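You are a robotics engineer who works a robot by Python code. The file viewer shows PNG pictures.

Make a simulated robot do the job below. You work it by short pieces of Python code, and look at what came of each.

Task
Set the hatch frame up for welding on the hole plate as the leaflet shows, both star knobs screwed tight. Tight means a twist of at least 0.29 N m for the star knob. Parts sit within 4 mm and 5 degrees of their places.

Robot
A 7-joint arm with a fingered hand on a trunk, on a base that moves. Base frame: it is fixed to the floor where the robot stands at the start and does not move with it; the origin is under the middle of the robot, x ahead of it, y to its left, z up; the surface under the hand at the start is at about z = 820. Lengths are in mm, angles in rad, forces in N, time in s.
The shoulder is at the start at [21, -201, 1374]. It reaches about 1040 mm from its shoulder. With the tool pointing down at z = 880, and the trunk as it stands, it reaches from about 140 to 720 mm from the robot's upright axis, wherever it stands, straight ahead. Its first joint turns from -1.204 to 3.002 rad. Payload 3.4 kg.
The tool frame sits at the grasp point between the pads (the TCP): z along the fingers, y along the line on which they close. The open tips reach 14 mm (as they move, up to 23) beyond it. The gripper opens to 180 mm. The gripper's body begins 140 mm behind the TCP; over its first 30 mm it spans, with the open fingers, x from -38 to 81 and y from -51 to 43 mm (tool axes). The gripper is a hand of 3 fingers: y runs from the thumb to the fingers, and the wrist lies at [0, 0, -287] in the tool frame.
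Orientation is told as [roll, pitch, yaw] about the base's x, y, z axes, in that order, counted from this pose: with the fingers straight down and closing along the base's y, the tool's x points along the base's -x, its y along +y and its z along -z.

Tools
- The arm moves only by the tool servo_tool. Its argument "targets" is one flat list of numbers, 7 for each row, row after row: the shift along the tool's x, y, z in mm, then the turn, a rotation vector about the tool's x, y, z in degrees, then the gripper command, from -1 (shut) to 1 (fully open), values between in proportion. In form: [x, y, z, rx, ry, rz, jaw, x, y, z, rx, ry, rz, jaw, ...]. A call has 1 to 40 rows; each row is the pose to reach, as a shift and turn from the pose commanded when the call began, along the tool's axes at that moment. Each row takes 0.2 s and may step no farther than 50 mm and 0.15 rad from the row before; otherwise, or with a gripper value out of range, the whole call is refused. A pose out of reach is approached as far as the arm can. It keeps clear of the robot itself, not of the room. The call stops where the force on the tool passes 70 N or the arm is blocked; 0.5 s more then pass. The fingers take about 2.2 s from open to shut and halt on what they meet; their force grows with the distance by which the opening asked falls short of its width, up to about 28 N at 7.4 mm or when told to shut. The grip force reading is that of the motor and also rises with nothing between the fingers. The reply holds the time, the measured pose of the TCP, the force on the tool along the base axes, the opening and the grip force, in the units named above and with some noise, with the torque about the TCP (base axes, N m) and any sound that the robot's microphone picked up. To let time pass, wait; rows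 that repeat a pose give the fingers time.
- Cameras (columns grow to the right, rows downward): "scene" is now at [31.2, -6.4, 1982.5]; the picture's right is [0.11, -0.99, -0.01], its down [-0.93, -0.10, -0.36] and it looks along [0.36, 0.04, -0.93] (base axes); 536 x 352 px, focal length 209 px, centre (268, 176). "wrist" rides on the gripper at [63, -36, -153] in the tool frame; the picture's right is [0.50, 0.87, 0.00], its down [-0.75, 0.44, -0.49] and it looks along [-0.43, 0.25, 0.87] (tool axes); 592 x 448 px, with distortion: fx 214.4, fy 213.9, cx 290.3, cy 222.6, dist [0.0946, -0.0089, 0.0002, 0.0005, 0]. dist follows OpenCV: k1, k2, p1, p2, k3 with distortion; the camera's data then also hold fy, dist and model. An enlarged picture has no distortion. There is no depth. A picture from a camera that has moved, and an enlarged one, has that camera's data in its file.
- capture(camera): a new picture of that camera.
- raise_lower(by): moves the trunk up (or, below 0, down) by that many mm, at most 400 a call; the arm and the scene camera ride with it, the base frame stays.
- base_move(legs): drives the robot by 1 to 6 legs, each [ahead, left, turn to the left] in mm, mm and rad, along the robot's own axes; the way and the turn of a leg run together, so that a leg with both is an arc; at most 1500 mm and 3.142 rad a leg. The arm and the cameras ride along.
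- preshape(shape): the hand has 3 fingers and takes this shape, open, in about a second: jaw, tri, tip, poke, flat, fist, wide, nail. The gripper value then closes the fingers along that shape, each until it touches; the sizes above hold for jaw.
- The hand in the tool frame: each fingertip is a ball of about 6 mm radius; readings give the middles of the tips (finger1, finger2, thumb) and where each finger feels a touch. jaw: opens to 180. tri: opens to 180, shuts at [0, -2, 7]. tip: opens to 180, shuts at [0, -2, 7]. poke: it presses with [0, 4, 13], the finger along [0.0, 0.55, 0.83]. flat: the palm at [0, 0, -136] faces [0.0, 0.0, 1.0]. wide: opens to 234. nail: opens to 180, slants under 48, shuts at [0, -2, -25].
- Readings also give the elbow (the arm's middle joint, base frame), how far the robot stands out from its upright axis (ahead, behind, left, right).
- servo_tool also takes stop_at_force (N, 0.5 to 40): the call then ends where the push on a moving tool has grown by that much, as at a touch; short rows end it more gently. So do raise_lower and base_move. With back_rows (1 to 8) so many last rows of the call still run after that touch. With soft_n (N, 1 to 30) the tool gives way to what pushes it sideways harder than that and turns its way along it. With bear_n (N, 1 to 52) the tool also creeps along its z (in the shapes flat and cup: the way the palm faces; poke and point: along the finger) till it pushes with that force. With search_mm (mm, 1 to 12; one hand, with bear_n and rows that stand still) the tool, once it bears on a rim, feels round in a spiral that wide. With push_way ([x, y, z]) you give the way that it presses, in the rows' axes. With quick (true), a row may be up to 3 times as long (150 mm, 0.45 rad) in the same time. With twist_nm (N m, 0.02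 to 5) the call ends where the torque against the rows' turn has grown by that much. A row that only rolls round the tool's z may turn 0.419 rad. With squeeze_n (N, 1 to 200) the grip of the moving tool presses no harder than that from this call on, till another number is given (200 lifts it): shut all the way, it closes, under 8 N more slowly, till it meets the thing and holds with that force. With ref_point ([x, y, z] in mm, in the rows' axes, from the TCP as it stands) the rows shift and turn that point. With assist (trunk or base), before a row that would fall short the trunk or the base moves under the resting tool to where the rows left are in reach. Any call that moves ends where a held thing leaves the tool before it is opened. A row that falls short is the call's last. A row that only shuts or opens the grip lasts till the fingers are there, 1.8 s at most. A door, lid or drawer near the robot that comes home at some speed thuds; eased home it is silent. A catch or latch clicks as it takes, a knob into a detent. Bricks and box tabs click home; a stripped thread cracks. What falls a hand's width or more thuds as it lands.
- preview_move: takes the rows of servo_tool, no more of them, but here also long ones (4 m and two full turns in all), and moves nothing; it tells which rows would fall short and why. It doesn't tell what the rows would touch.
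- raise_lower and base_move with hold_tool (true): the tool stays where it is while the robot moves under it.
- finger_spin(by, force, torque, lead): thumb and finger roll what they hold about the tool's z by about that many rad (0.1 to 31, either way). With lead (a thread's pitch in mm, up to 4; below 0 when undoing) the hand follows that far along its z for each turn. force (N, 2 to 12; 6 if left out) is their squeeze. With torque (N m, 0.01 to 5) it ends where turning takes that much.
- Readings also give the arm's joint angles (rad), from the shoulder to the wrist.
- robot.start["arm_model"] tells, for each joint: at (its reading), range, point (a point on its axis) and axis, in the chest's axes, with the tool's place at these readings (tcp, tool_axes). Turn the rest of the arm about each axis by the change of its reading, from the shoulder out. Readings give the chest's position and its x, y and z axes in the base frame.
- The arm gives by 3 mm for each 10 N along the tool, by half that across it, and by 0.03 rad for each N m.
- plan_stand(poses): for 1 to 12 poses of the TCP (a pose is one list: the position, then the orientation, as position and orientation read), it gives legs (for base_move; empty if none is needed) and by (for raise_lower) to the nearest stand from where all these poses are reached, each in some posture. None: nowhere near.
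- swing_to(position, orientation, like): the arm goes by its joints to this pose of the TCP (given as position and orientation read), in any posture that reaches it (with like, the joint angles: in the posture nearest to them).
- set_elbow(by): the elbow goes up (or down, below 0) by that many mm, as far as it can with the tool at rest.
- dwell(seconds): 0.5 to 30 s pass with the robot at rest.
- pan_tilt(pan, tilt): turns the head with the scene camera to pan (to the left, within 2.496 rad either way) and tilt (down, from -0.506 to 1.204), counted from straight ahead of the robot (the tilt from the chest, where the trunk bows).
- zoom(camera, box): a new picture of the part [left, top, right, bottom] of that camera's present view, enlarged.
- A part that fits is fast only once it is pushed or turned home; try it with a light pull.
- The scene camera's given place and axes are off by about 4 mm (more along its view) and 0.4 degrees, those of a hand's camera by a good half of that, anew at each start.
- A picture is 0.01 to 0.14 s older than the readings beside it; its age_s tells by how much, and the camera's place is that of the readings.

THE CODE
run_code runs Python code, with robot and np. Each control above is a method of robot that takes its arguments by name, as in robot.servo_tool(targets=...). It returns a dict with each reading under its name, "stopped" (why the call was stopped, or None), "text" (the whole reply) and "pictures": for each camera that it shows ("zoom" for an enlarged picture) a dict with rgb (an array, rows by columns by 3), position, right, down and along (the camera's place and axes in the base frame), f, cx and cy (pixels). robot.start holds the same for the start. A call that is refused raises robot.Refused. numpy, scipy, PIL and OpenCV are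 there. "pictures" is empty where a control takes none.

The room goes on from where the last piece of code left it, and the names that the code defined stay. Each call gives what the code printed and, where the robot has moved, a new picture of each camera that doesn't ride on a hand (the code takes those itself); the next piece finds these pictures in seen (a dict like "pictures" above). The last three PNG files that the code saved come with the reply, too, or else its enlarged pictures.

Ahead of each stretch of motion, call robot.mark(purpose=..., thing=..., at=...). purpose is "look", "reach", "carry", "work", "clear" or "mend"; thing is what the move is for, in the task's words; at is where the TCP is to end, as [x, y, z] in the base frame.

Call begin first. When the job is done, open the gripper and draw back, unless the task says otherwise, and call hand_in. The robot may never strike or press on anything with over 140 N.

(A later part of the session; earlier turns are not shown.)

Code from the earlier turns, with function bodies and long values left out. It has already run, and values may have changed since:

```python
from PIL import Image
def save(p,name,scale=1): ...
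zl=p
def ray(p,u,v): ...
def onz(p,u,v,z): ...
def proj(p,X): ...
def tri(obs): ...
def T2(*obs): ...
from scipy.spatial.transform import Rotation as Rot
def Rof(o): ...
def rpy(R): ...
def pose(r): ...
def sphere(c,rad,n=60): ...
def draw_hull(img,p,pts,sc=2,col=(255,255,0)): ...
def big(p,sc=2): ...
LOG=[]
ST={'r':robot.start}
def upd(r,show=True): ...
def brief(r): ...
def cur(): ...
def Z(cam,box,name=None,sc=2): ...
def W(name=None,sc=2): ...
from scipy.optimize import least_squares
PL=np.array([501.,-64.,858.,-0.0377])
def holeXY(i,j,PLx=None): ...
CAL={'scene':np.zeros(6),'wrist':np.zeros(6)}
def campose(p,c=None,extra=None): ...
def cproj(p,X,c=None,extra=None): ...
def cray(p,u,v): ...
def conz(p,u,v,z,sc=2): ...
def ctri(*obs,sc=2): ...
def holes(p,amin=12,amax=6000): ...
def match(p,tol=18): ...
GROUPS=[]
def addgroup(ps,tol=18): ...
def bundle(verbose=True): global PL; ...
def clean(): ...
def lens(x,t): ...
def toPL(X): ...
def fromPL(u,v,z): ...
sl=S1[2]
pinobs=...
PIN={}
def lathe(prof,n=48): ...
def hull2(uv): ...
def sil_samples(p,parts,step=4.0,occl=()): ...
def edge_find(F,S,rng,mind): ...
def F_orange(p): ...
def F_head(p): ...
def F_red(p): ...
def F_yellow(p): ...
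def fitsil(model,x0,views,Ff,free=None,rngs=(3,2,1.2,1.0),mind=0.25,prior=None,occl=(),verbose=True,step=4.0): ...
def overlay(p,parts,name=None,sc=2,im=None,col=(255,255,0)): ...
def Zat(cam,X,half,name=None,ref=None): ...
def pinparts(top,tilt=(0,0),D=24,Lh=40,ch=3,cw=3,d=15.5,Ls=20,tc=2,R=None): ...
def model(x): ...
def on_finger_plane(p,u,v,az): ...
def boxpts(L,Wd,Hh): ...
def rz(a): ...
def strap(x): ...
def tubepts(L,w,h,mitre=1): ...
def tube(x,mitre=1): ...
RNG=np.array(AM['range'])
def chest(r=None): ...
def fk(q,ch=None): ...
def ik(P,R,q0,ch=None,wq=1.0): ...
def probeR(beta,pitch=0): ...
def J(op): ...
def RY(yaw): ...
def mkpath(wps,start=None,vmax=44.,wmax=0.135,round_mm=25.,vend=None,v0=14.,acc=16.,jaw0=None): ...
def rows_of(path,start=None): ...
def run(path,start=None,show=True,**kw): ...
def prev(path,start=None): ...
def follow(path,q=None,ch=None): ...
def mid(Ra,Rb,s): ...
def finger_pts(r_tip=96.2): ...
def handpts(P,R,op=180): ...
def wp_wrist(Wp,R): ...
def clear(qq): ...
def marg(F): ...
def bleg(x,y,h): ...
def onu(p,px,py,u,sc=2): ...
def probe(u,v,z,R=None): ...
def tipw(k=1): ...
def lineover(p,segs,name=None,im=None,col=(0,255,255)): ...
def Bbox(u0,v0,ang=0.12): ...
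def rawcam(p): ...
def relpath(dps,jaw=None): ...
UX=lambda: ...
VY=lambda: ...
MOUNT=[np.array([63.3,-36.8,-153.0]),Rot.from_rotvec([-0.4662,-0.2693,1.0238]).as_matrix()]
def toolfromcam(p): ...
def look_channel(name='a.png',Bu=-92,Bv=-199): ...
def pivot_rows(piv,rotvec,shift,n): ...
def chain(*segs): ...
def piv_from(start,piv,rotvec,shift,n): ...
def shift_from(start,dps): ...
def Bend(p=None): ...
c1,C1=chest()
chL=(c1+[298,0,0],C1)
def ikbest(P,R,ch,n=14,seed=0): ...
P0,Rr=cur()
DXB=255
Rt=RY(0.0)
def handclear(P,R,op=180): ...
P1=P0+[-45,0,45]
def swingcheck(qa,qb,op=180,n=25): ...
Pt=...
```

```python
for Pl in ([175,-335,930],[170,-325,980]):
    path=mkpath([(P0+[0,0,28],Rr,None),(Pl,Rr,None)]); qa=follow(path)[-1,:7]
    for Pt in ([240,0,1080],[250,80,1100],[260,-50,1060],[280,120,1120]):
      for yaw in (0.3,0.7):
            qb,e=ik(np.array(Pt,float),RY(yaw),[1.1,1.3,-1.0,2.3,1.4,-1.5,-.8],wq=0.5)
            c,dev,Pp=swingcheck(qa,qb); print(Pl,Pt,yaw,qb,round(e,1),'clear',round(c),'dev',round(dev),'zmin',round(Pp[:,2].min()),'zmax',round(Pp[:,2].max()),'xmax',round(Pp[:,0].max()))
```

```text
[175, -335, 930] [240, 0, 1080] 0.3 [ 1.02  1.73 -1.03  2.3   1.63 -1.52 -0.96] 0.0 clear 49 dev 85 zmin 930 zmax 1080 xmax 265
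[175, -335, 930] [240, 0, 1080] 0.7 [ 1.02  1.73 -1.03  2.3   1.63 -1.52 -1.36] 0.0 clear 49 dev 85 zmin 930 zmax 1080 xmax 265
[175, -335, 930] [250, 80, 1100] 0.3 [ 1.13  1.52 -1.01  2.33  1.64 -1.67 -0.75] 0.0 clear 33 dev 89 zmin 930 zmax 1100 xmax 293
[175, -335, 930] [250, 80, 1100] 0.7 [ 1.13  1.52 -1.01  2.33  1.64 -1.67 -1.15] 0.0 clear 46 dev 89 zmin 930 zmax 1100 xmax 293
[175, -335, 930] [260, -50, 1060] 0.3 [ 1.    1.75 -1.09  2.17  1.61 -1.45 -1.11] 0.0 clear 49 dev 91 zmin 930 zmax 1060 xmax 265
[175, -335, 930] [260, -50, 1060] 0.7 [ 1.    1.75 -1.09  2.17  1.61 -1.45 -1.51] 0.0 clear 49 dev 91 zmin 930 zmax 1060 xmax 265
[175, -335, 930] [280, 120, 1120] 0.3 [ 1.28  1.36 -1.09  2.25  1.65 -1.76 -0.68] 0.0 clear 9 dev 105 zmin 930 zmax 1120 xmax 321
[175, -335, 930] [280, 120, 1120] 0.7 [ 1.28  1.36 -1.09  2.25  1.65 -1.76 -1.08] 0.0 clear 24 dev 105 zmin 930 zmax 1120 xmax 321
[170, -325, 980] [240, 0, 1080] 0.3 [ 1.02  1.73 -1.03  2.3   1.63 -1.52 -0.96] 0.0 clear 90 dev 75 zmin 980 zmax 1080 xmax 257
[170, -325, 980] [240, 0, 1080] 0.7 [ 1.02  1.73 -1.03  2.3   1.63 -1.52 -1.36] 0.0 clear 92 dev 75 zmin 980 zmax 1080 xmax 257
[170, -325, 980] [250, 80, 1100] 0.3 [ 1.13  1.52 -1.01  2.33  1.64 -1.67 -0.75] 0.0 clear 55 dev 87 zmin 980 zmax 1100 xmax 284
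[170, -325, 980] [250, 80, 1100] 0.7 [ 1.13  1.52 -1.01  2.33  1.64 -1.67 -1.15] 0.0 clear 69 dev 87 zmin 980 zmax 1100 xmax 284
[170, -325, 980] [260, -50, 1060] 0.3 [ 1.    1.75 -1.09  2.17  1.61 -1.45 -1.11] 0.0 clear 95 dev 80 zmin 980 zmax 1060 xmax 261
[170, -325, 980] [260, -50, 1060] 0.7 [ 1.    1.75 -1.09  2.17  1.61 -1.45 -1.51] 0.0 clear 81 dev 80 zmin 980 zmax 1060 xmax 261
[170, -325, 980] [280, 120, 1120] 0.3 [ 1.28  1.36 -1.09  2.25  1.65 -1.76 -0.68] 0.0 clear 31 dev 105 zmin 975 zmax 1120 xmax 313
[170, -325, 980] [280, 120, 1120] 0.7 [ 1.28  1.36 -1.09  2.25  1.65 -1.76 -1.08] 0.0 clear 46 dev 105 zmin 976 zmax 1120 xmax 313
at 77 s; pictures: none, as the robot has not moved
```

```python
robot.mark(purpose='clear',thing='strap under the hole plate',at=[170,-325,985])
r=run(mkpath([(P0+[0,0,36],Rr,None),([170,-325,985],Rr,None)],round_mm=20,v0=8))
print('B end',Bend())
Pt=np.array([250,80,1100.]); qa=np.array(r['joint angles']); qb,e=ik(Pt,RY(0.6),[1.15,1.5,-1.0,2.3,1.6,-1.6,-1.05],wq=0.5)
c,dev,Pp=swingcheck(qa,qb); print(qb,c,dev)
assert c>50
robot.mark(purpose='reach',thing='stop pin',at=[579,219,868])
r=upd(robot.swing_to(position=Pt.tolist(),orientation=[0,0,0.6],like=qb.tolist()))
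r=upd(robot.base_move(legs=[bleg(15,335,0.31)])); print(r['robot x, y, heading'],r['chest position'])
W4=[Z('wrist',[100,0,280,135]),Z('wrist',[270,0,450,135]),Z('wrist',[190,130,400,290])]; W('a.png')
addgroup(W4); clean(); np.set_printoptions(precision=4); s=bundle(); np.set_printoptions(precision=2)
```

```text
t 79.0 stop None pos [172.4, -322.8, 981.8] ori [-1.16, -0.422, 0.759] F [0.4, -0.6, -0.2] M [0.02, 0.01, 0.0] open 179.6 gf 0.1
    fingertips: [[83.8, 48.3, 7.2], [-84.0, 47.9, 7.6], [0.0, -96.4, 8.0]] | joint angles: [0.269, 1.887, -1.89, 1.997, -0.703, -1.319, 0.4] | joints allow a turn about the tool's z of: [3.491, -3.665] | stops so far: 1
B end -239.12673398570047
[ 1.15  1.51 -1.04  2.34  1.63 -1.66 -1.04] 68.22726145669478 93.56207480680716
t 83.5 stop None pos [250.1, 79.1, 1100.5] ori [-0.002, -0.004, 0.601] F [0.9, 0.6, 0.5] M [0.01, -0.02, 0.01] open 179.6 gf 0.0
    fingertips: [[83.8, 48.3, 7.2], [-84.0, 47.9, 7.6], [0.0, -96.4, 8.0]] | joint angles: [1.009, 1.51, -0.892, 2.363, 1.621, -1.679, -1.012] | stops so far: 1
t 85.9 stop None pos [497.3, 74.5, 1100.9] ori [-0.001, -0.002, 0.595] F [0.6, -0.3, 0.3] M [-0.02, -0.01, 0.01] open 179.6 gf 0.0
    fingertips: [[83.8, 48.3, 7.2], [-84.0, 47.9, 7.6], [0.0, -96.4, 8.0]] | joint angles: [1.009, 1.51, -0.892, 2.361, 1.623, -1.677, -1.014] | stops so far: 1
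[12.6, 332.1, 0.311] [17.4, 326.3, 1360.0]
holes [11, 9, 20]
PL [500.0466 -57.4582 855.1628  -0.0306] [0.9999 1.4084 2.3108 0.0014]
scene [-0.5236  0.0302  3.6799 -0.0022 -0.0048 -0.0051] [1.1892 1.2496 2.2828 0.0009 0.0009 0.0015]
wrist [-1.7427 -0.9175 -2.4677  0.0004 -0.001   0.0007] [1.1248 1.3199 2.3241 0.0011 0.0011 0.0014]
rms mm [0.06, 0.05, 0.05, 0.06, 0.07]
[[ 0.0791 -0.0177  0.0441 -0.0001 -0.0002 -0.0001]
 [-0.0844  0.018  -0.0352 -0.      0.0001 -0.0001]
 [ 0.0166 -0.0619  0.0319  0.0002  0.0001 -0.0006]
 [ 0.1539  0.0744 -0.4922  0.0002  0.0005  0.0005]
 [-0.2439 -0.0475  0.3731 -0.0004 -0.0007  0.0002]]
at 86 s; pictures: scene, a.png
```

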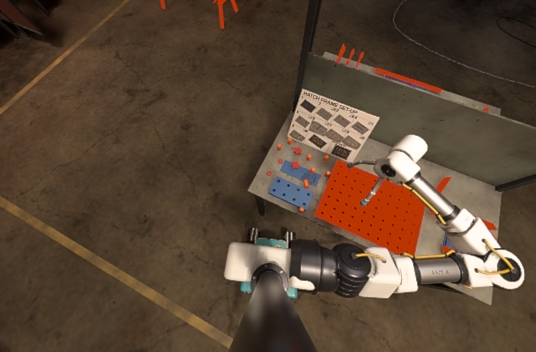

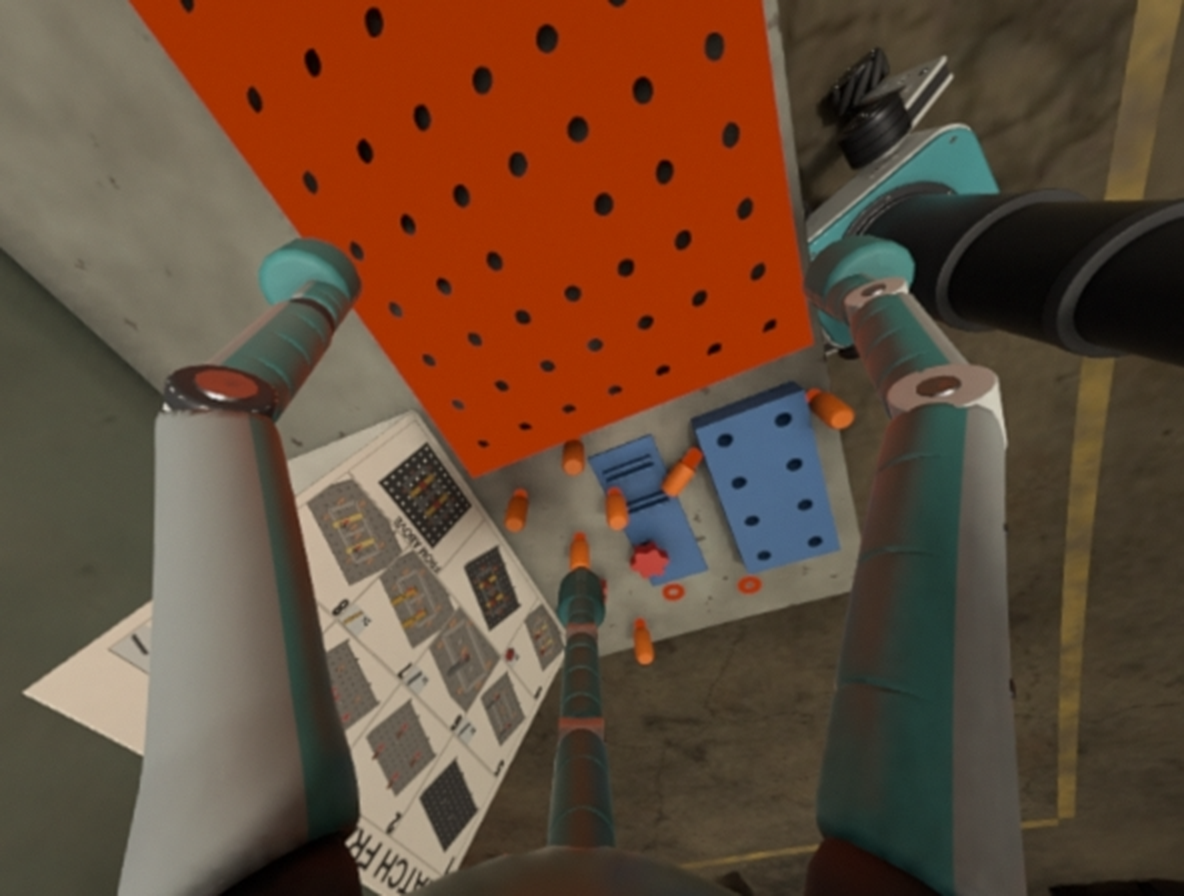

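```python
def F_teal(p):
    im=p['rgb'].astype(float); s=im.sum(2)+25
    return np.clip(((im[...,1]-im[...,0])/s+0.01)/0.12,-0.1,1)
FT=[Z('wrist',[120,108,192,168]),Z('wrist',[392,108,464,168]),Z('wrist',[255,272,325,325])]
tipsT=np.array(ST['r']['fingertips']); AZ=np.radians([30,150,270])
def puck(k,x,tips=None):
    t=(tipsT if tips is None else tips)[k]; e=np.array([np.cos(AZ[k]),np.sin(AZ[k]),0])
    return lathe([(x[0]-x[4],x[2]),(x[0],x[2]+x[4]),(x[0],x[3]-x[5]),(x[0]-x[5],x[3])],40)+t+e*x[1]
Pc,Rc_=toolfromcam(FT[0])
CAL['wrist'][:3]=[-0.5,-0.14,-1.14]
x=np.array([12,5.5,-16,3,1.5,2.5])
ims=[]
for p,k in zip(FT,(2,0,1)):
    ims.append(overlay(p,[puck(k,x)@Rc_.T+Pc,sphere(tipsT[k],6.5)@Rc_.T+Pc]))
for n,im in zip('abc',ims): Image.fromarray(im).save(n+'.png')
```

```text
at 86 s; pictures: a.png, b.png, c.png
```

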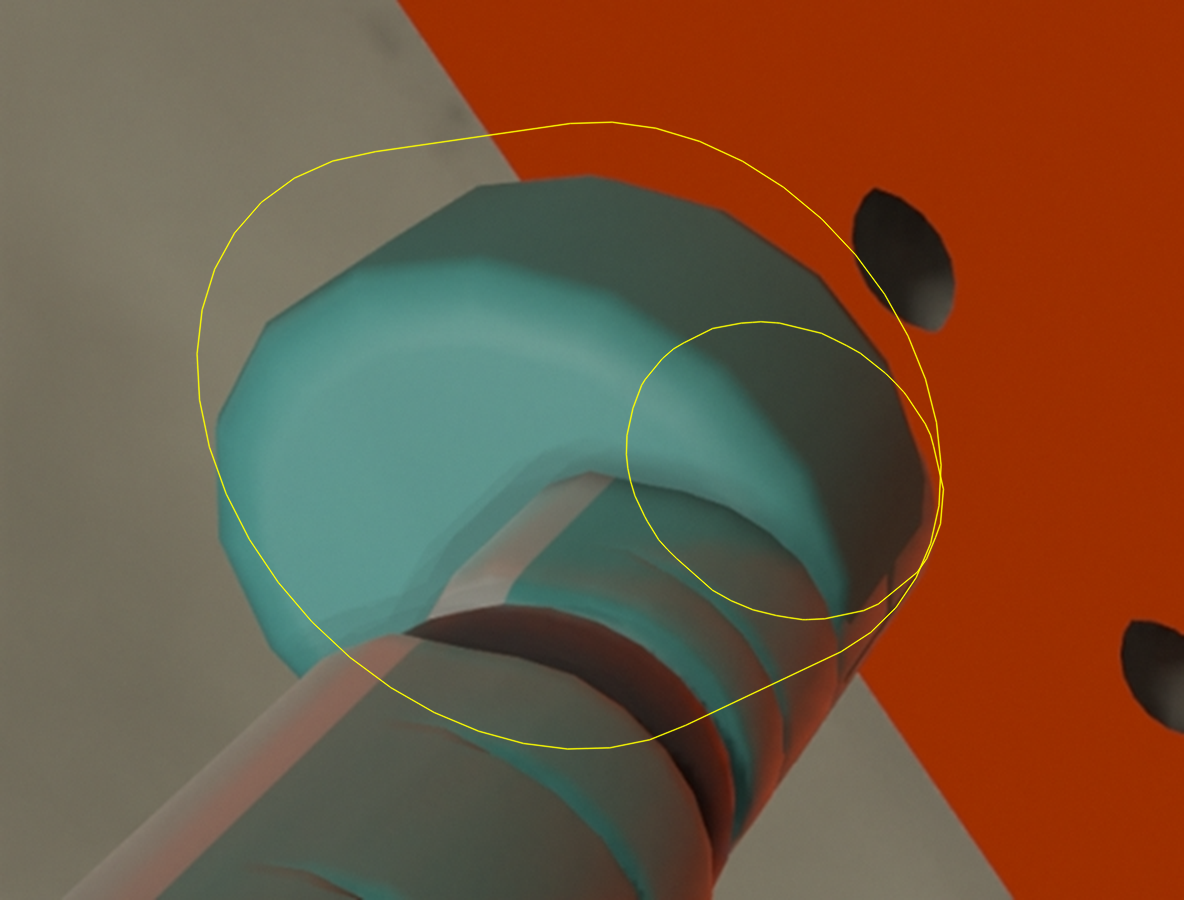

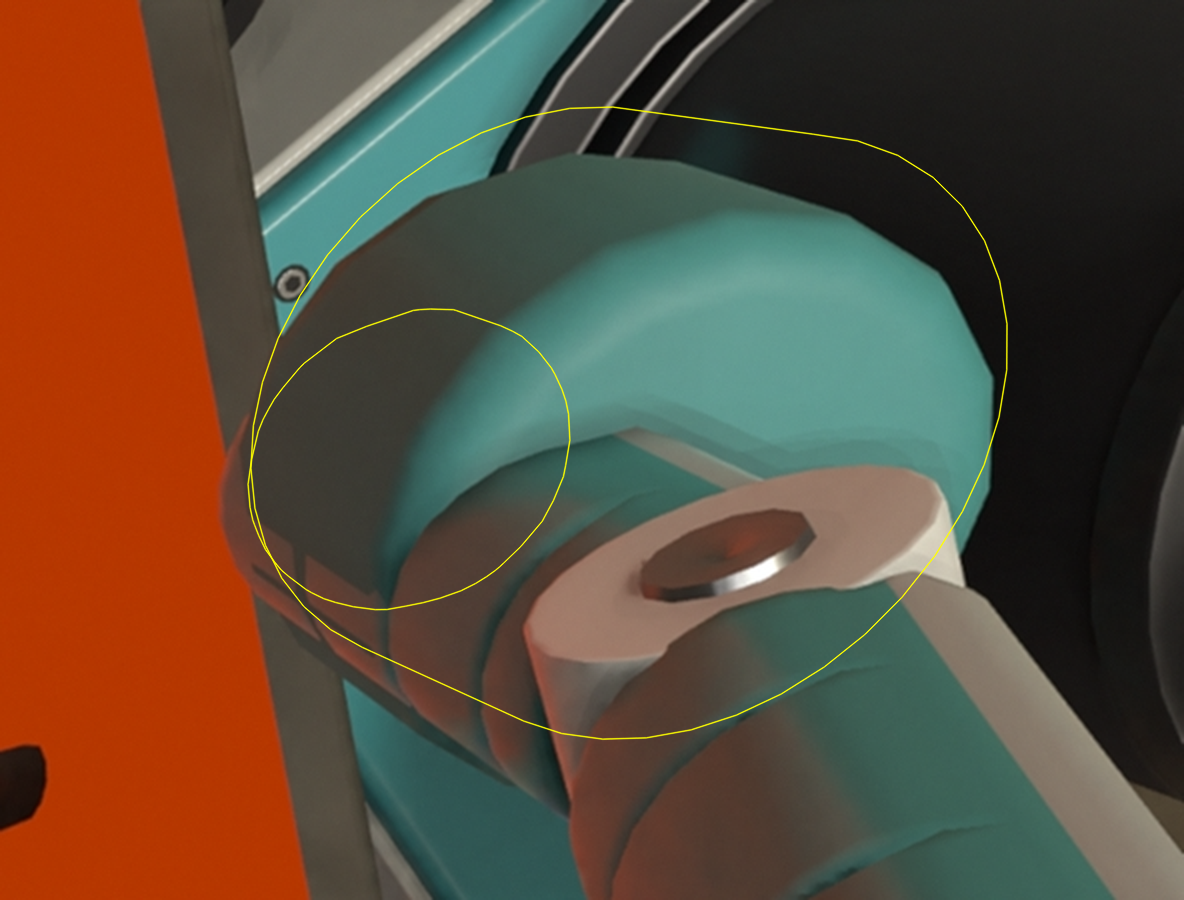

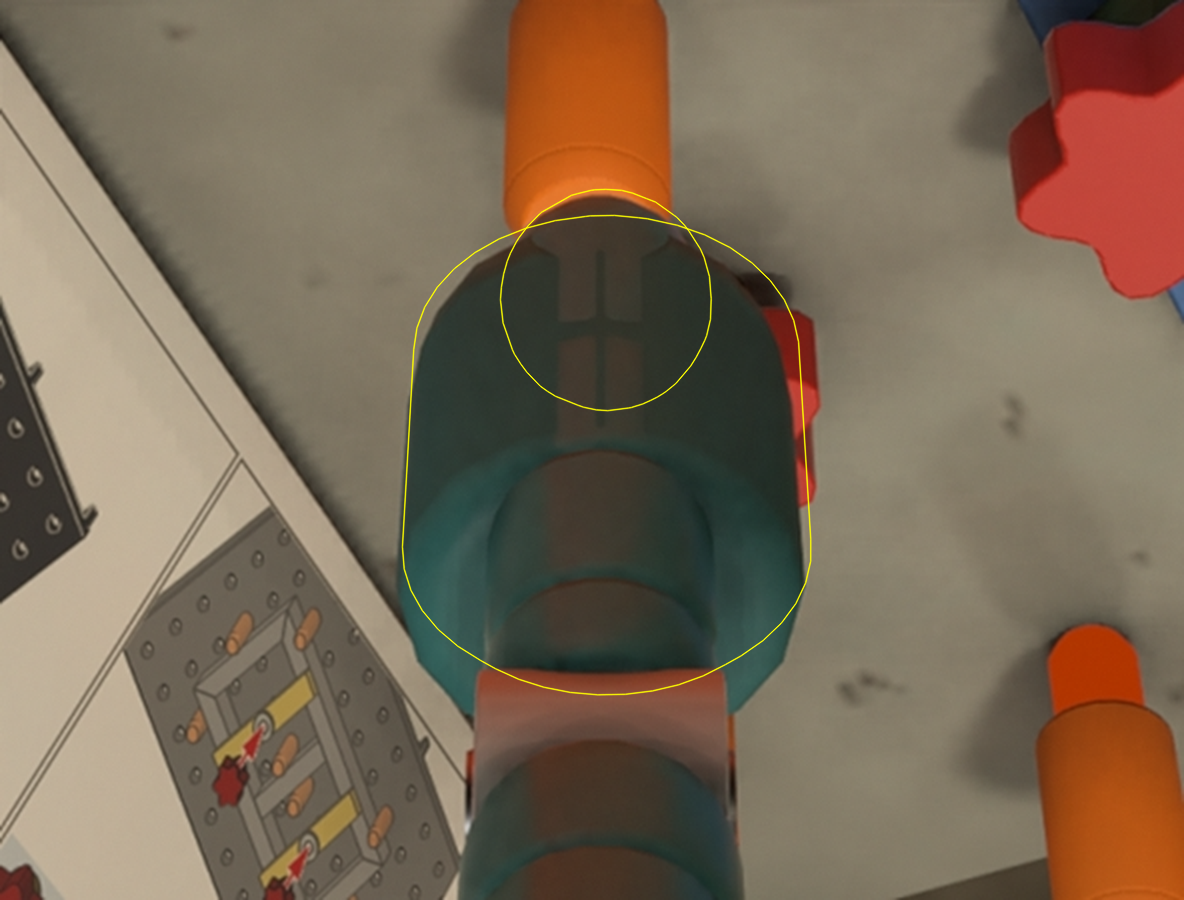

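```python
WPRI=np.array([0.05,-0.85,-2.2])
def bundle(verbose=True):
    global PL
    n=len(GROUPS)
    def res(x,parts=False):
        q=x[:4]; cal={'scene':x[4:10],'wrist':x[10:16]}; ex=x[16:].reshape(n,6); R=[]
        for g,e in zip(GROUPS,ex):
            rr=[]
            for p,m in g:
                X=holeXY(m[:,0],m[:,1],q); uv=cproj(p,X,cal[p['cam']],e)
                dist=(X-p['position'])@p['along']
                rr.append(((uv-m[:,2:4])*dist[:,None]/p['f']).ravel()/0.15)
            R.append(np.concatenate(rr))
        if parts: return R
        R.append(cal['scene']/np.array([3,3,6,.005,.005,.005])); R.append((cal['wrist']-np.r_[WPRI,0,0,0])/np.array([.4,.4,.5,.003,.003,.003]))
        R.append((ex/np.array([.8,.8,.8,.001,.001,.001])).ravel()); R.append([(q[2]-856.7)/0.6])
        return np.concatenate(R)
    x0=np.r_[PL,CAL['scene'],CAL['wrist'],np.zeros(6*n)]
    s=least_squares(res,x0,loss='soft_l1',f_scale=2,x_scale='jac')
    PL=s.x[:4].copy(); CAL['scene']=s.x[4:10].copy(); CAL['wrist']=s.x[10:16].copy()
    if verbose:
        with np.printoptions(precision=4):
            print('PL',PL); print('scene',CAL['scene']); print('wrist',CAL['wrist']); print(s.x[16:].reshape(n,6))
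    return s
s=bundle()
def campose(p,c=None,extra=None):
    c=CAL[p['cam']] if c is None else c
    if extra is not None: c=c+extra
    elif 'ex' in p: c=c+p['ex']
    Rc=np.stack([p['right'],p['down'],p['along']],1); U,_,Vt=np.linalg.svd(Rc); Rc=U@Vt
    return np.array(p['position'])+Rc@c[:3], Rc@Rot.from_rotvec(c[3:]).as_matrix()
# true camera pose in the tool frame
TC=[MOUNT[0]+MOUNT[1]@WPRI, MOUNT[1]@Rot.from_rotvec(CAL['wrist'][3:]).as_matrix()]
def toolof(p):
    o,Rc=campose(p); R=Rc@TC[1].T; return o-R@TC[0],R
ZT=PL[2]+6; ZB=ZT-42; print('plate top',ZT,'bench',ZB)
PG=dict(D=22.4,Lh=40,ch=4,cw=2.5,d=15.2,Ls=20,tc=2)
def fitpin(views,x0,free=(0,1),rngs=(4,2.5,1.5,1,0.8),F=None,occl=(),verbose=True,headonly=False):
    m=(lambda x:pinparts(x[:3],x[3:5],**PG)[:1]) if headonly else (lambda x:pinparts(x[:3],x[3:5],**PG))
    return fitsil(m,x0,views,F_orange if F is None else F,free=free,rngs=rngs,occl=occl,verbose=verbose,step=4)
pz=[Z('wrist',[245,210,365,300]),Z('wrist',[385,180,445,230]),Z('wrist',[295,295,350,345])]
sz=Z('scene',[258,140,338,216])
for n in PIN:
    X=conz(zl,*pinobs[n][0],ZB+60)*.5+.5*conz(sl,*pinobs[n][1],ZB+60)
    x=fitpin([zl,sl,sz]+pz,np.r_[X[:2],ZB+60+(2 if n=='p5' else 0),0,0]); PIN[n]=x[:3]
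overlay(pz[0],[a for n in PIN for a in pinparts(PIN[n],**PG)],'a.png')
P=PIN['p6']
path=mkpath([([P[0]-8,P[1]-12,985],RY(0.6),J(70)),([P[0],P[1],915],RY(0.6),J(50))],round_mm=40); prev(path); print(follow(path)[-1])
```

```text
PL [499.121  -56.187  855.9858  -0.0302]
scene [-1.5872  0.4074  2.6644 -0.0022 -0.0051 -0.0054]
wrist [-0.0794 -0.7251 -2.6656 -0.0003 -0.0008  0.0005]
[[ 0.5145 -0.0239 -0.038  -0.0002 -0.0006 -0.    ]
 [-0.6459  0.0529  0.0843  0.0001  0.0004 -0.0001]
 [-0.0779 -0.3263 -0.3524  0.0001 -0.     -0.0005]
 [ 0.2937  0.2782 -1.1351  0.      0.      0.0001]
 [-0.8093  0.5729  0.1907 -0.0002 -0.0001  0.0004]]
plate top 861.9857666828965 bench 819.9857666828965
fit [690.238, 496.068, 879.986, 0.0, 0.0] n [18, 17, 10] med 0.38
fit [624.443, 537.257, 879.986, 0.0, 0.0] n [18, 14, 17, 81] med 0.32
fit [632.921, 351.071, 879.986, 0.0, 0.0] n [17, 17, 18, 49] med 0.62
fit [668.755, 257.894, 879.986, 0.0, 0.0] n [17, 16, 19, 62] med 0.59
fit [562.894, 304.215, 881.986, 0.0, 0.0] n [17, 14, 19, 60] med 0.67
fit [576.096, 218.697, 879.986, 0.0, 0.0] n [17, 15, 19, 52] med 0.63
fit [322.39, 280.048, 879.986, 0.0, 0.0] n [14, 11, 14, 98] med 0.29
11 rows: every row is in reach
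fingertips at the last pose, as now bent (base frame): [[480.0, 211.0, 907.0], [619.0, 306.0, 907.0], [631.0, 140.0, 906.0]]
[   1.05    1.02   -1.36    1.99    1.23   -1.46   -0.9     0.    378.84  -87.94 1253.29]
at 86 s; pictures: scene, a.png
```

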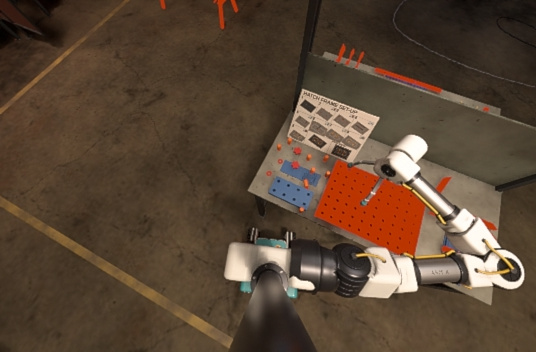

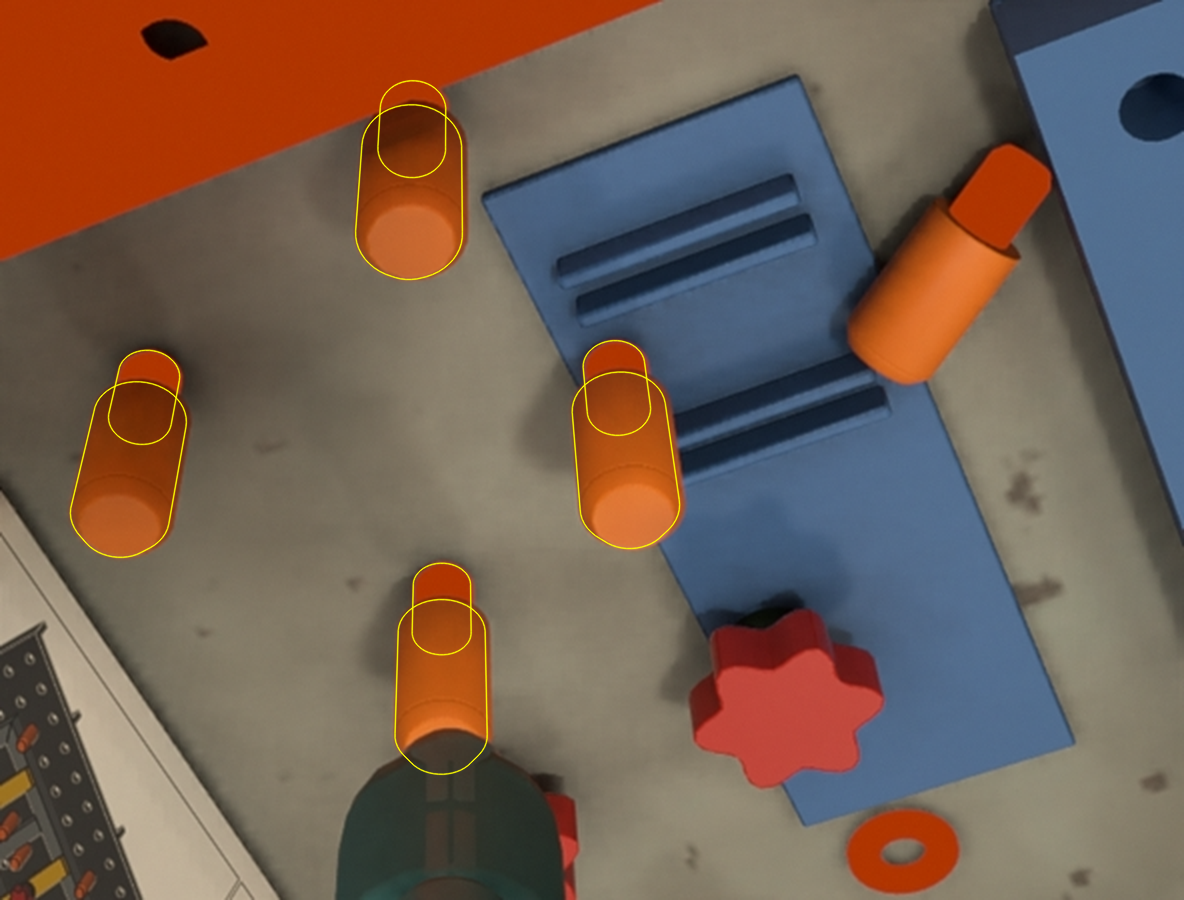

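```python
def intool(p,X): P,R=toolof(p); return R.T@(np.asarray(X)-P)
def fingers_occl(p,extra=12.5):
    """convex pieces of the fingers as seen now, in the picture's frame"""
    P,R=toolof(p); out=[]
    for k,t in enumerate(np.array(ST['r']['fingertips'])):
        e=np.array([np.cos(AZ[k]),np.sin(AZ[k]),0])
        out.append(np.concatenate([lathe([(extra,-18),(extra,2)],16)+t+e*5.5,sphere(t,7.2)[:80]])@R.T+P)
        pl=finger_pts(max(np.hypot(t[0],t[1]),6.5))[k]
        for a_,b_ in ((0,8),(8,14),(14,18)): out.append(np.concatenate([sphere(pl[a_],9.5)[:60],sphere(pl[b_],9.5)[:60]])@R.T+P)
    return [o for o in out if ((o-p['position'])@p['along']).min()>3]
def see_pin(X,name='a.png',tilt=False,F=None):
    p=Zat('wrist',np.array(X)-[0,0,30],[26,26,50])
    x=fitpin([p],np.r_[X,0,0],free=(0,1,3,4) if tilt else (0,1),occl=fingers_occl(p),F=F)
    overlay(p,pinparts(x[:3],x[3:5],**PG),name); P,R=toolof(p)
    print('tool',P,rpy(R).round(3).tolist(),'pin top - TCP',x[:3]-P); return p,x
P=PIN['p6']; Rg=RY(1.0)
robot.mark(purpose='reach',thing='stop pin',at=[float(P[0]),float(P[1]),867])
r=run(mkpath([([P[0]-8,P[1]-12,985],RY(0.9),J(70)),([P[0],P[1],912],Rg,J(36))],round_mm=40))
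p,x=see_pin(P,F=F_head); W('b.png');
```

```text
t 88.8 stop None pos [575.2, 219.8, 910.9] ori [0.002, -0.005, 1.004] F [-0.7, -0.3, 0.2] M [0.0, 0.0, -0.03] open 32.4 gf 0.1
    fingertips: [[16.6, 9.3, 5.6], [-15.6, 9.3, 5.8], [0.0, -21.0, 5.6]] | joint angles: [0.86, 0.976, -1.131, 2.002, 1.152, -1.569, -1.325] | joints allow a turn about the tool's z of: [4.538, -1.745] | stops so far: 1
fit [573.542, 215.162, 879.986, 0.0, 0.0] n [14] med 0.21
tool [575.34 220.71 910.95] [0.001, -0.002, 1.003] pin top - TCP [ -1.8   -5.54 -30.96]
at 89 s; pictures: scene, a.png, b.png
```

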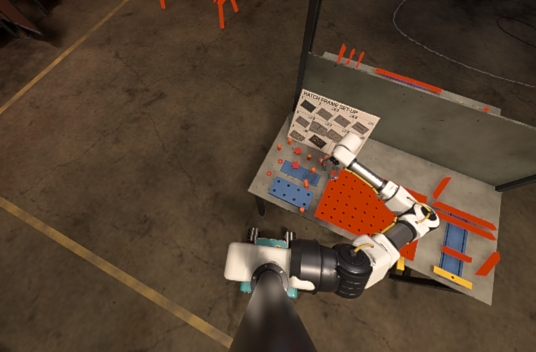

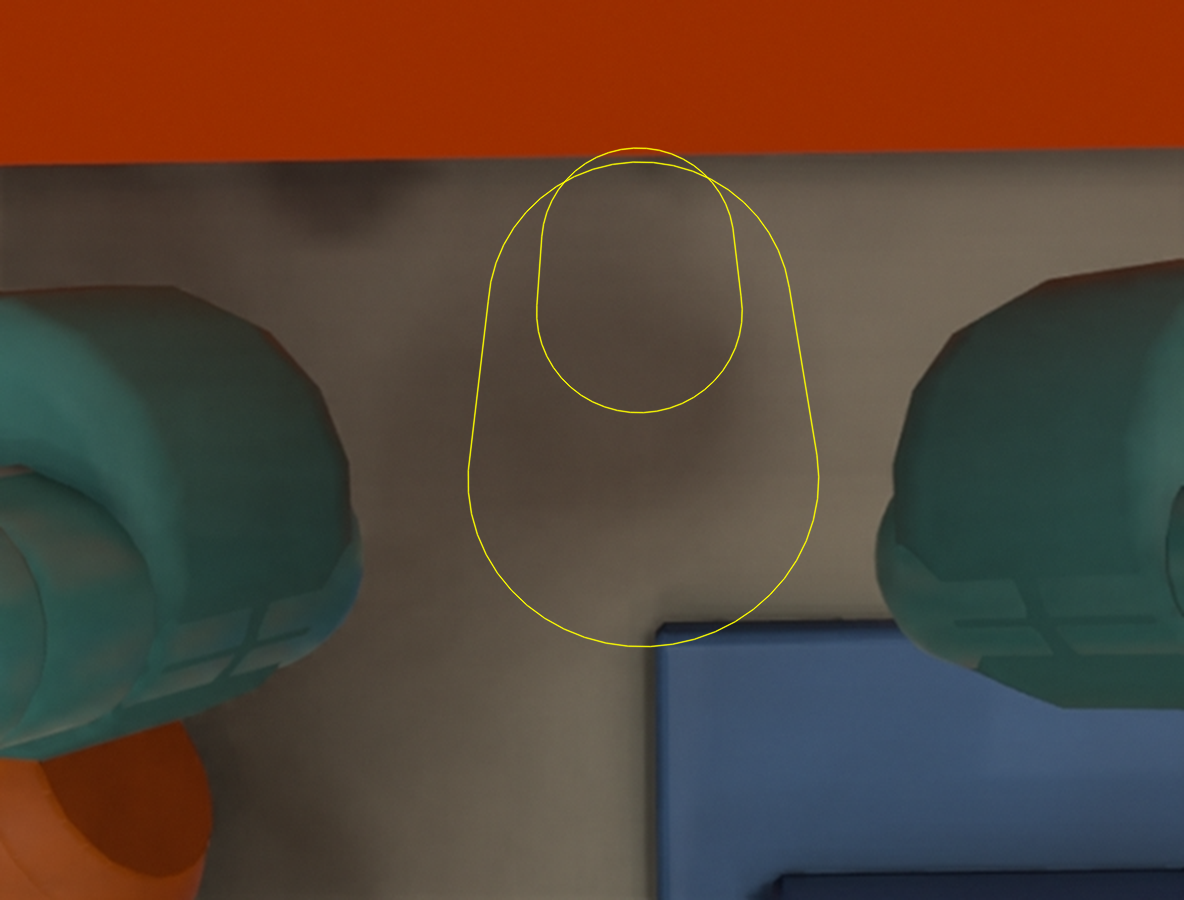

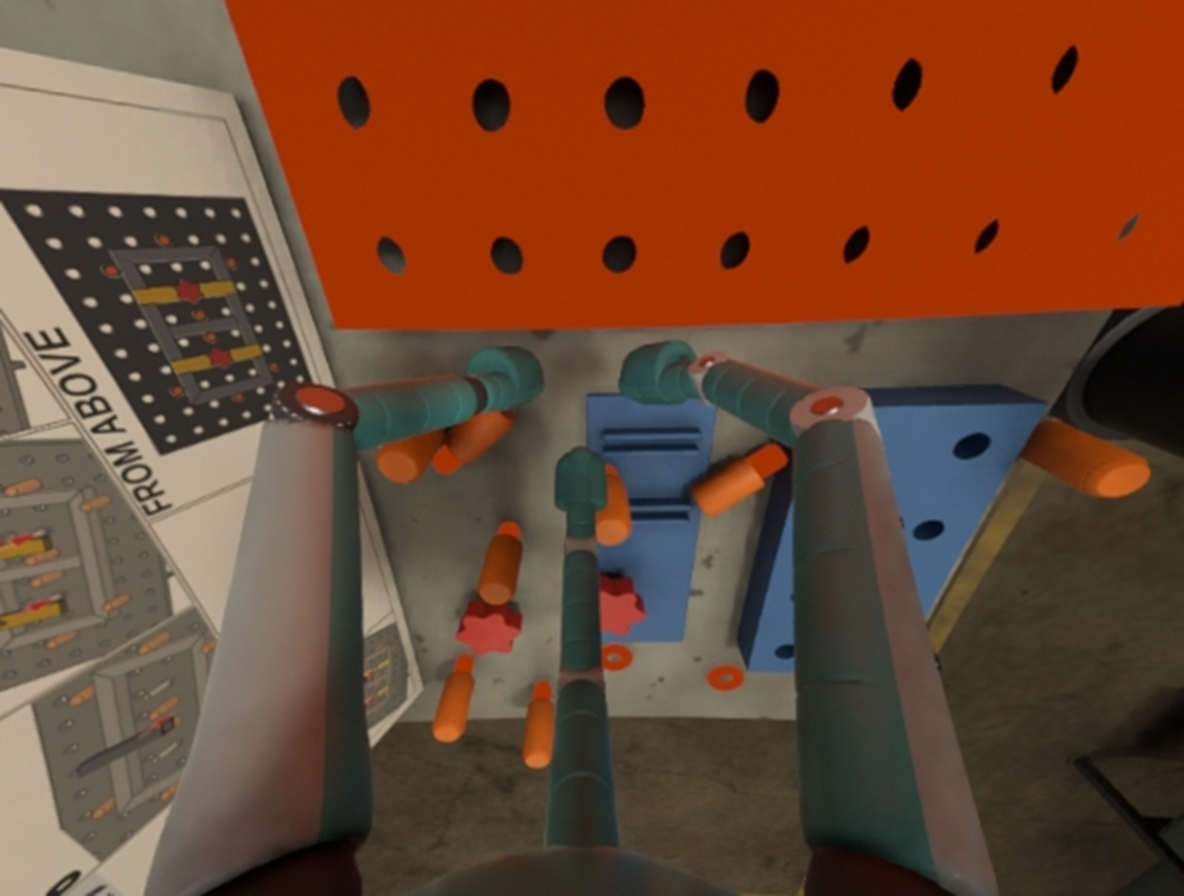

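```python
print(LOG[-1])
sz=Z('scene',[258,140,338,216],'a.png')
pz=Z('wrist',[175,185,275,260],'b.png')
path=mkpath([([P[0]-8,P[1]-12,985],RY(0.9),J(70)),([P[0],P[1],912],Rg,J(36))],round_mm=40,start=(np.array([497.3,74.5,1100.9]),RY(0.595)),jaw0=1.0)
print(np.array([np.r_[a,(j+1)*90] for a,b,j in path]))
```

```text
t: 88.8
position: [575.2, 219.8, 910.9]
orientation: [0.002, -0.005, 1.004]
contact_force: [-0.7, -0.3, 0.2]
wrist_torque: [0.0, 0.0, -0.03]
opening: 32.4
gripper_force: 0.1
shape: jaw
fingertips: [[16.6, 9.3, 5.6], [-15.6, 9.3, 5.8], [0.0, -21.0, 5.6]]
joint angles: [0.86, 0.976, -1.131, 2.002, 1.152, -1.569, -1.325]
elbow: [366.6, -81.8, 1215.1]
joints allow a turn about the tool's z of: [4.538, -1.745]
trunk travel left (down, up): [-466.0, 77.0]
robot x, y, heading: [12.6, 332.1, 0.311]
stands out: [555.0, 287.0, 266.0, 590.0]
chest position: [18.7, 326.9, 1359.1]
chest axes: [[0.9523, 0.3052, -0.0055], [-0.3052, 0.9523, 0.0049], [0.0067, -0.003, 1.0]]
head pan, tilt: [0.105, 1.201]
stops so far: 1
[[ 501.95   83.18 1093.29  172.77]
 [ 509.8    97.85 1080.43  160.57]
 [ 519.38  115.73 1064.75  145.69]
 [ 528.96  133.63 1049.06  130.8 ]
 [ 538.55  151.52 1033.38  115.91]
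 [ 548.13  169.41 1017.69  101.03]
 [ 557.69  187.27 1001.96   86.14]
 [ 566.33  203.19  983.74   71.25]
 [ 570.86  210.81  958.98   57.96]
 [ 573.35  214.58  937.02   47.66]
 [ 575.08  217.17  921.31   40.34]
 [ 576.1   218.7   912.     36.  ]]
at 89 s; pictures: a.png, b.png
```

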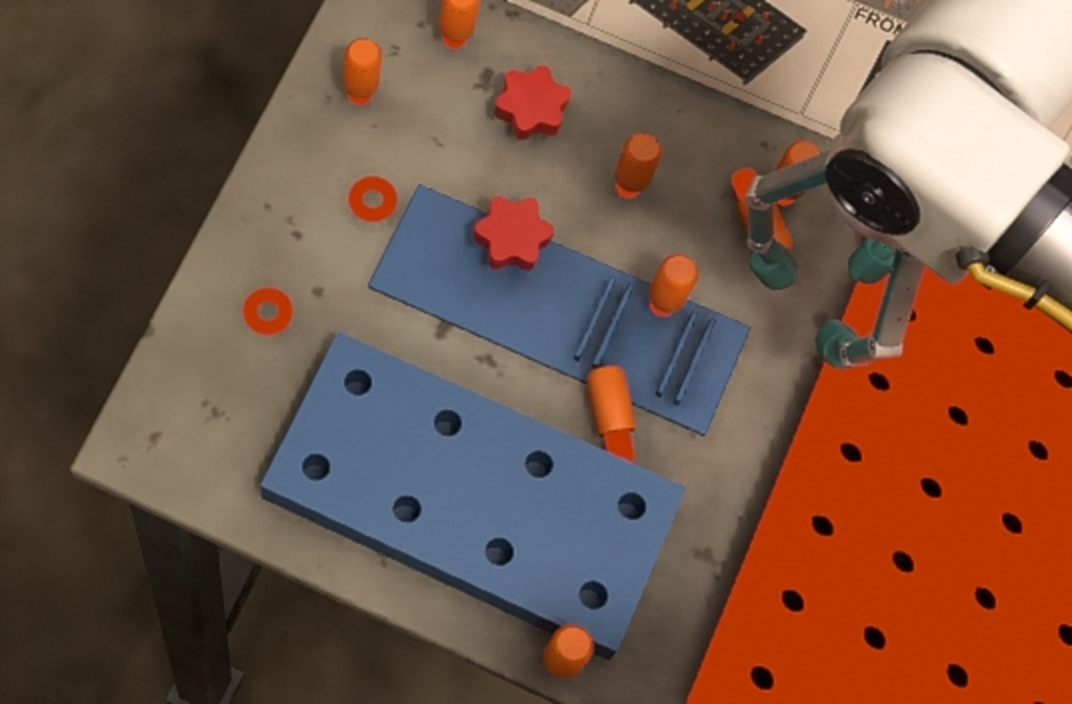

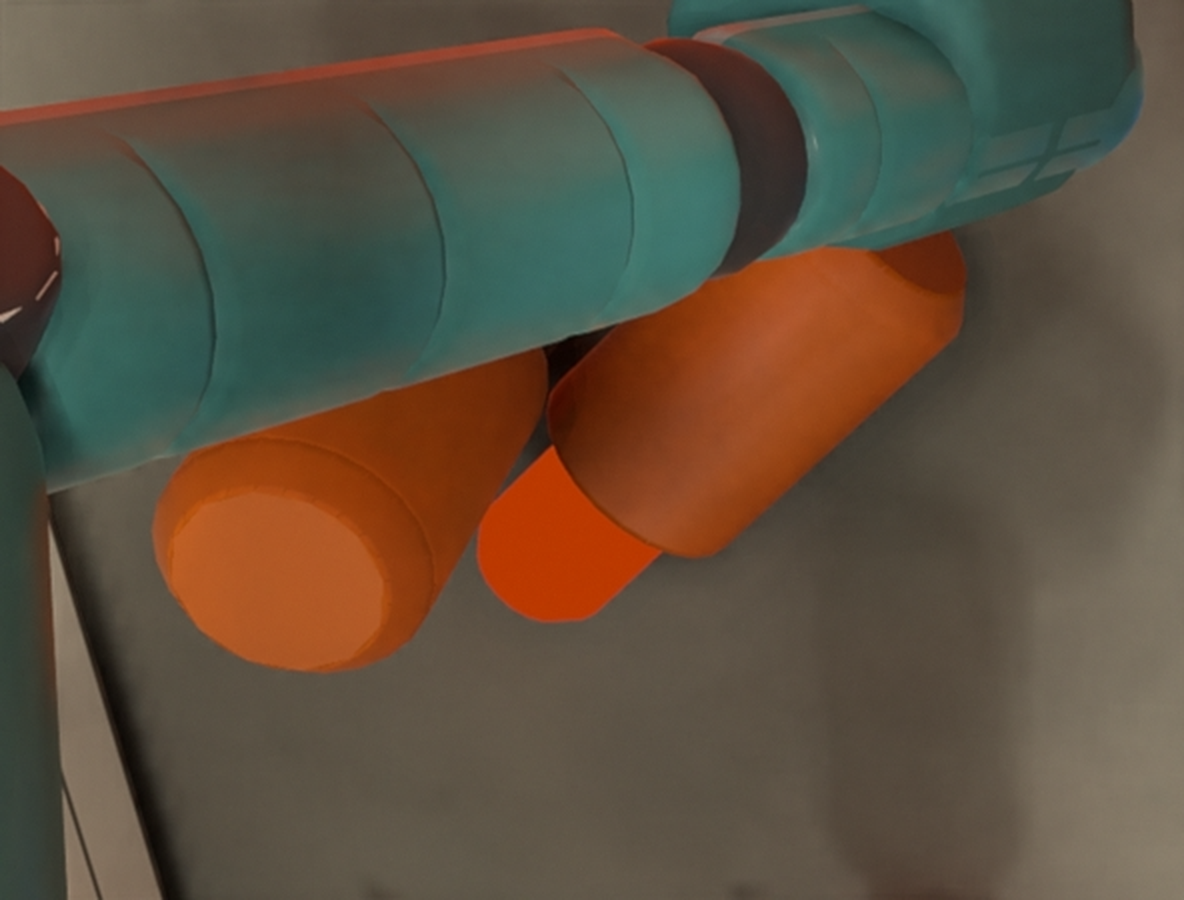

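```python
def locate(ps,tol=15,verbose=True,tmax=1.0):
    """corrects the pose of simultaneous pictures of one camera by the plate holes"""
    for p in ps: p.pop('ex',None)
    g=[]
    for p in ps:
        m=match(p,tol); keep=[]
        for row in m:
            X=holeXY(row[0],row[1]); o,_=campose(p); d=X-o; t=d[:2]/abs(d[2])
            c,s=np.cos(PL[3]),np.sin(PL[3]); tv=-s*t[0]+c*t[1]; v0=(5.5-row[1])*50; v1=v0+tv*38
            lo,hi=min(v0,v1)-5,max(v0,v1)+5
            bad=any(lo<rb+5 and hi>rb-5 for rb in (-249,-99,99,249))
            J_=np.stack([cproj(p,X+[1,0,0])-cproj(p,X),cproj(p,X+[0,1,0])-cproj(p,X)]); ar=row[4]/abs(np.linalg.det(J_)); ex=lens([16.1,12.8],np.linalg.norm(t))
            keep.append((not bad) and np.linalg.norm(t)<tmax and abs(ar-ex)<0.15*ex+5)
        m=m[np.array(keep,bool)] if len(m) else m
        if len(m): g.append((p,m))
    n=sum(len(m) for p,m in g)
    if n<1:
        if verbose: print('no holes')
        return None
    def res(e,raw=False):
        R=[]
        for p,m in g:
            X=holeXY(m[:,0],m[:,1]); dist=(X-p['position'])@p['along']
            R.append(((cproj(p,X,None,e)-m[:,2:4])*dist[:,None]/p['f']).ravel()/0.12)
        if raw: return np.concatenate(R)*0.12
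        return np.concatenate(R+[e/np.array([1.2,1.2,1.2,.0015,.0015,.0015])])
    s=least_squares(res,np.zeros(6),loss='soft_l1',f_scale=2,x_scale='jac')
    for p in ps: p['ex']=s.x
    if verbose: print('located by',n,'holes: shift',rawcam(ps[0])[1]@s.x[:3],'turn',(s.x[3:]*1000).round(1),'mrad; rms',round(float(np.sqrt(np.mean(res(s.x,True)**2))),2))
    return s.x
ws=[Z('wrist',[150,20,340,160]),Z('wrist',[320,10,520,160])]
locate(ws); print(toolof(ws[0])[0])
P_,R_=toolof(ws[0])
overlay(sz,[sphere(P_+R_@np.array(t),6.5) for t in ST['r']['fingertips']],'a.png')
pz['ex']=ws[0]['ex']
def lyingR(az,el=0):   # pin axis (shank -> head) at azimuth az, elevation el
    a=np.array([np.cos(az)*np.cos(el),np.sin(az)*np.cos(el),np.sin(el)]); s=np.array([-np.sin(az),np.cos(az),0]); return np.stack([np.cross(s,a),s,a],1)
def lymodel(x): return pinparts(x[:3],R=lyingR(x[3],x[4]),**PG)
A=conz(pz,925,255,831); B=conz(pz,545,565,831); print(A,B)
x6=fitsil(lymodel,np.r_[A[:2],831.2,np.arctan2(*(A-B)[1::-1]),0],[pz],F_orange,free=[0,1,3],occl=fingers_occl(pz)+pinparts(PIN['p4'],**PG),rngs=(4,3,2,1))
overlay(pz,lymodel(x6)+pinparts(PIN['p4'],**PG),'b.png');
```

```text
located by 11 holes: shift [-0.29 -0.72  0.11] turn [ 0.4 -0.8 -1.1] mrad; rms 0.09
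[575.14 219.83 911.03]
[620.77 253.02 831.  ] [666.26 287.69 831.  ]
fit [622.363, 251.002, 831.2, -2.453, 0.0] n [55] med 0.08
at 89 s; pictures: a.png, b.png
```

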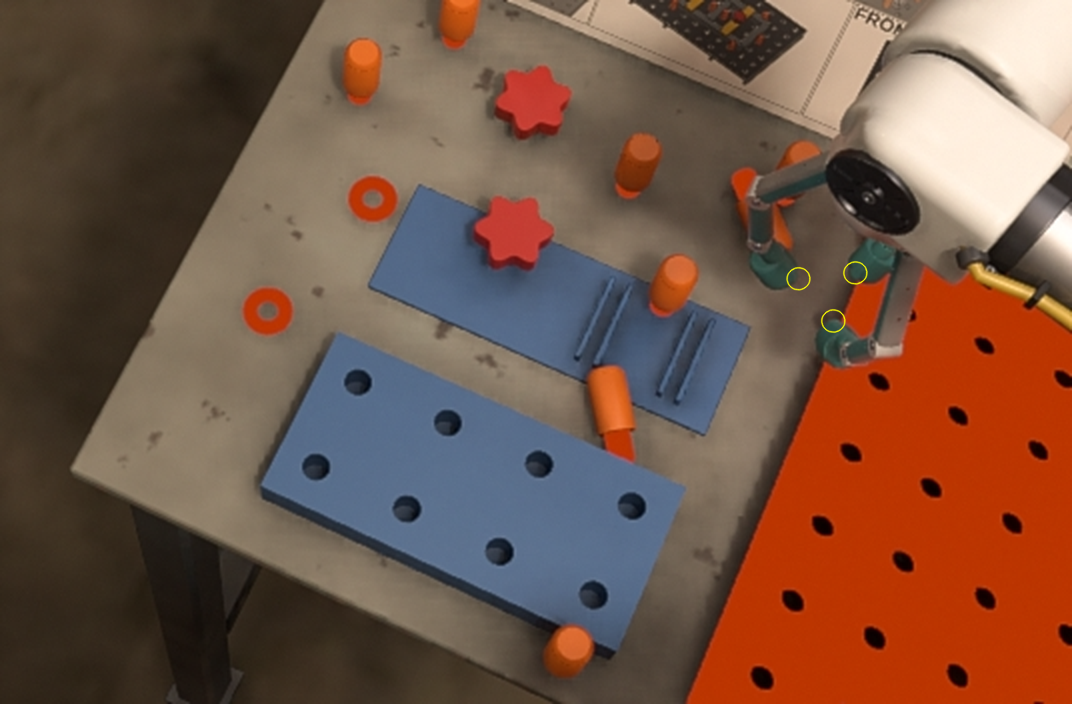

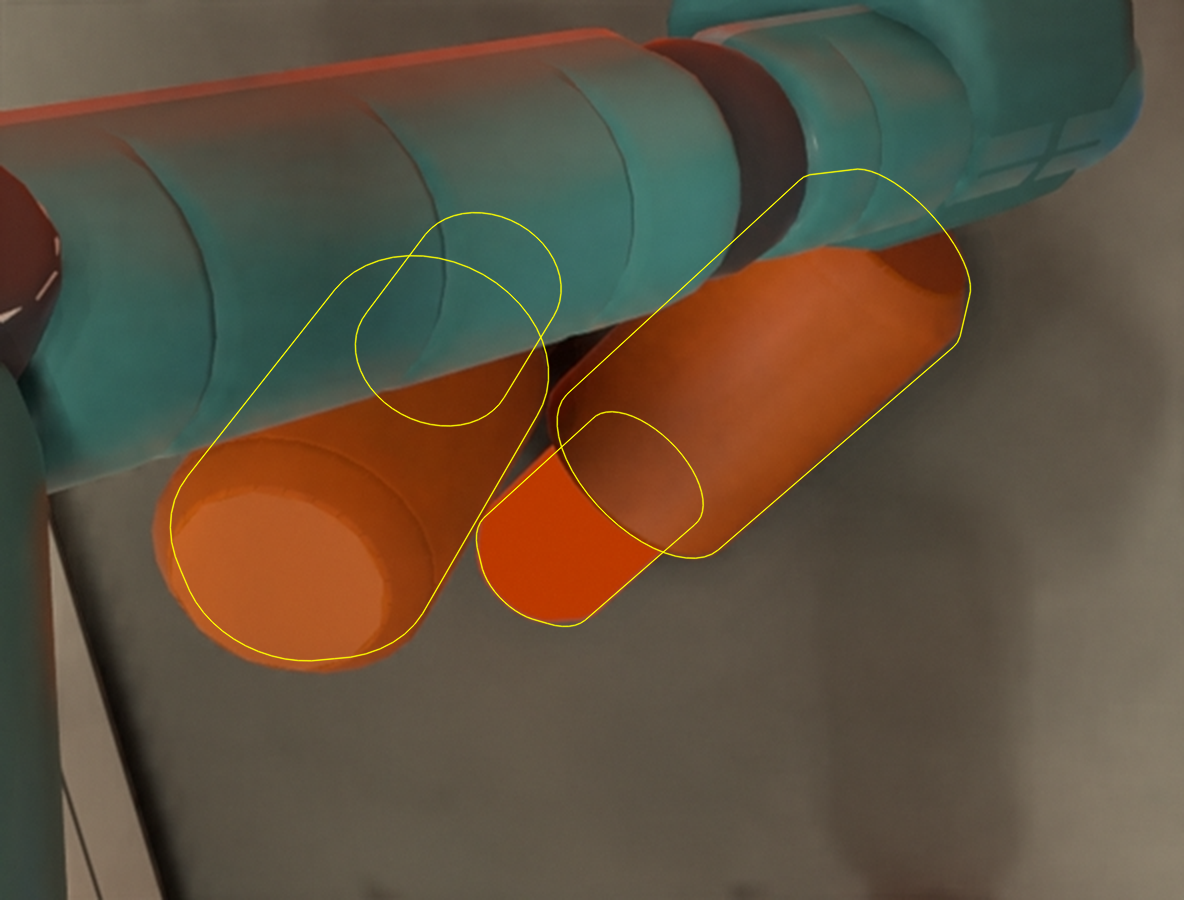

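```python
LY={'p6':x6}
P=PIN['p5']; Rg=RY(0.9)
robot.mark(purpose='reach',thing='stop pin',at=[float(P[0]),float(P[1]),869])
r=run(mkpath([([570,255,928],RY(0.95),J(40)),([P[0],P[1],922],Rg,J(40))],round_mm=30,vmax=26,v0=10))
def see_pin(X,name='a.png',tilt=False,F=None,loc=True):
    p=Zat('wrist',np.array(X)-[0,0,30],[26,26,50])
    if loc:
        ws=[Z('wrist',[150,0,340,140]),Z('wrist',[300,0,490,140])]
        if locate(ws) is not None: p['ex']=ws[0]['ex']
    x=fitpin([p],np.r_[X,0,0],free=(0,1,3,4) if tilt else (0,1),occl=fingers_occl(p),F=F)
    overlay(p,pinparts(x[:3],x[3:5],**PG),name); P,R=toolof(p)
    print('tool',P,rpy(R).round(3).tolist(),'pin top - TCP',x[:3]-P); return p,x
p,x=see_pin(P); W('b.png');
```

```text
t 90.8 stop None pos [562.4, 305.4, 920.0] ori [-0.002, 0.004, 0.9] F [0.8, 0.2, -0.7] M [0.02, 0.0, -0.02] open 40.1 gf 0.0
    fingertips: [[22.7, 13.4, 7.2], [-22.3, 12.8, 7.9], [0.3, -25.5, 6.7]] | joint angles: [0.918, 0.789, -1.169, 1.977, 1.121, -1.665, -1.087] | joints allow a turn about the tool's z of: [4.189, -1.92] | stops so far: 1
no holes
fit [563.853, 304.868, 881.986, 0.0, 0.0] n [92] med 0.13
tool [562.39 306.43 922.33] [-0.003, 0.002, 0.903] pin top - TCP [  1.47  -1.56 -40.34]
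at 91 s; pictures: scene, a.png, b.png
```

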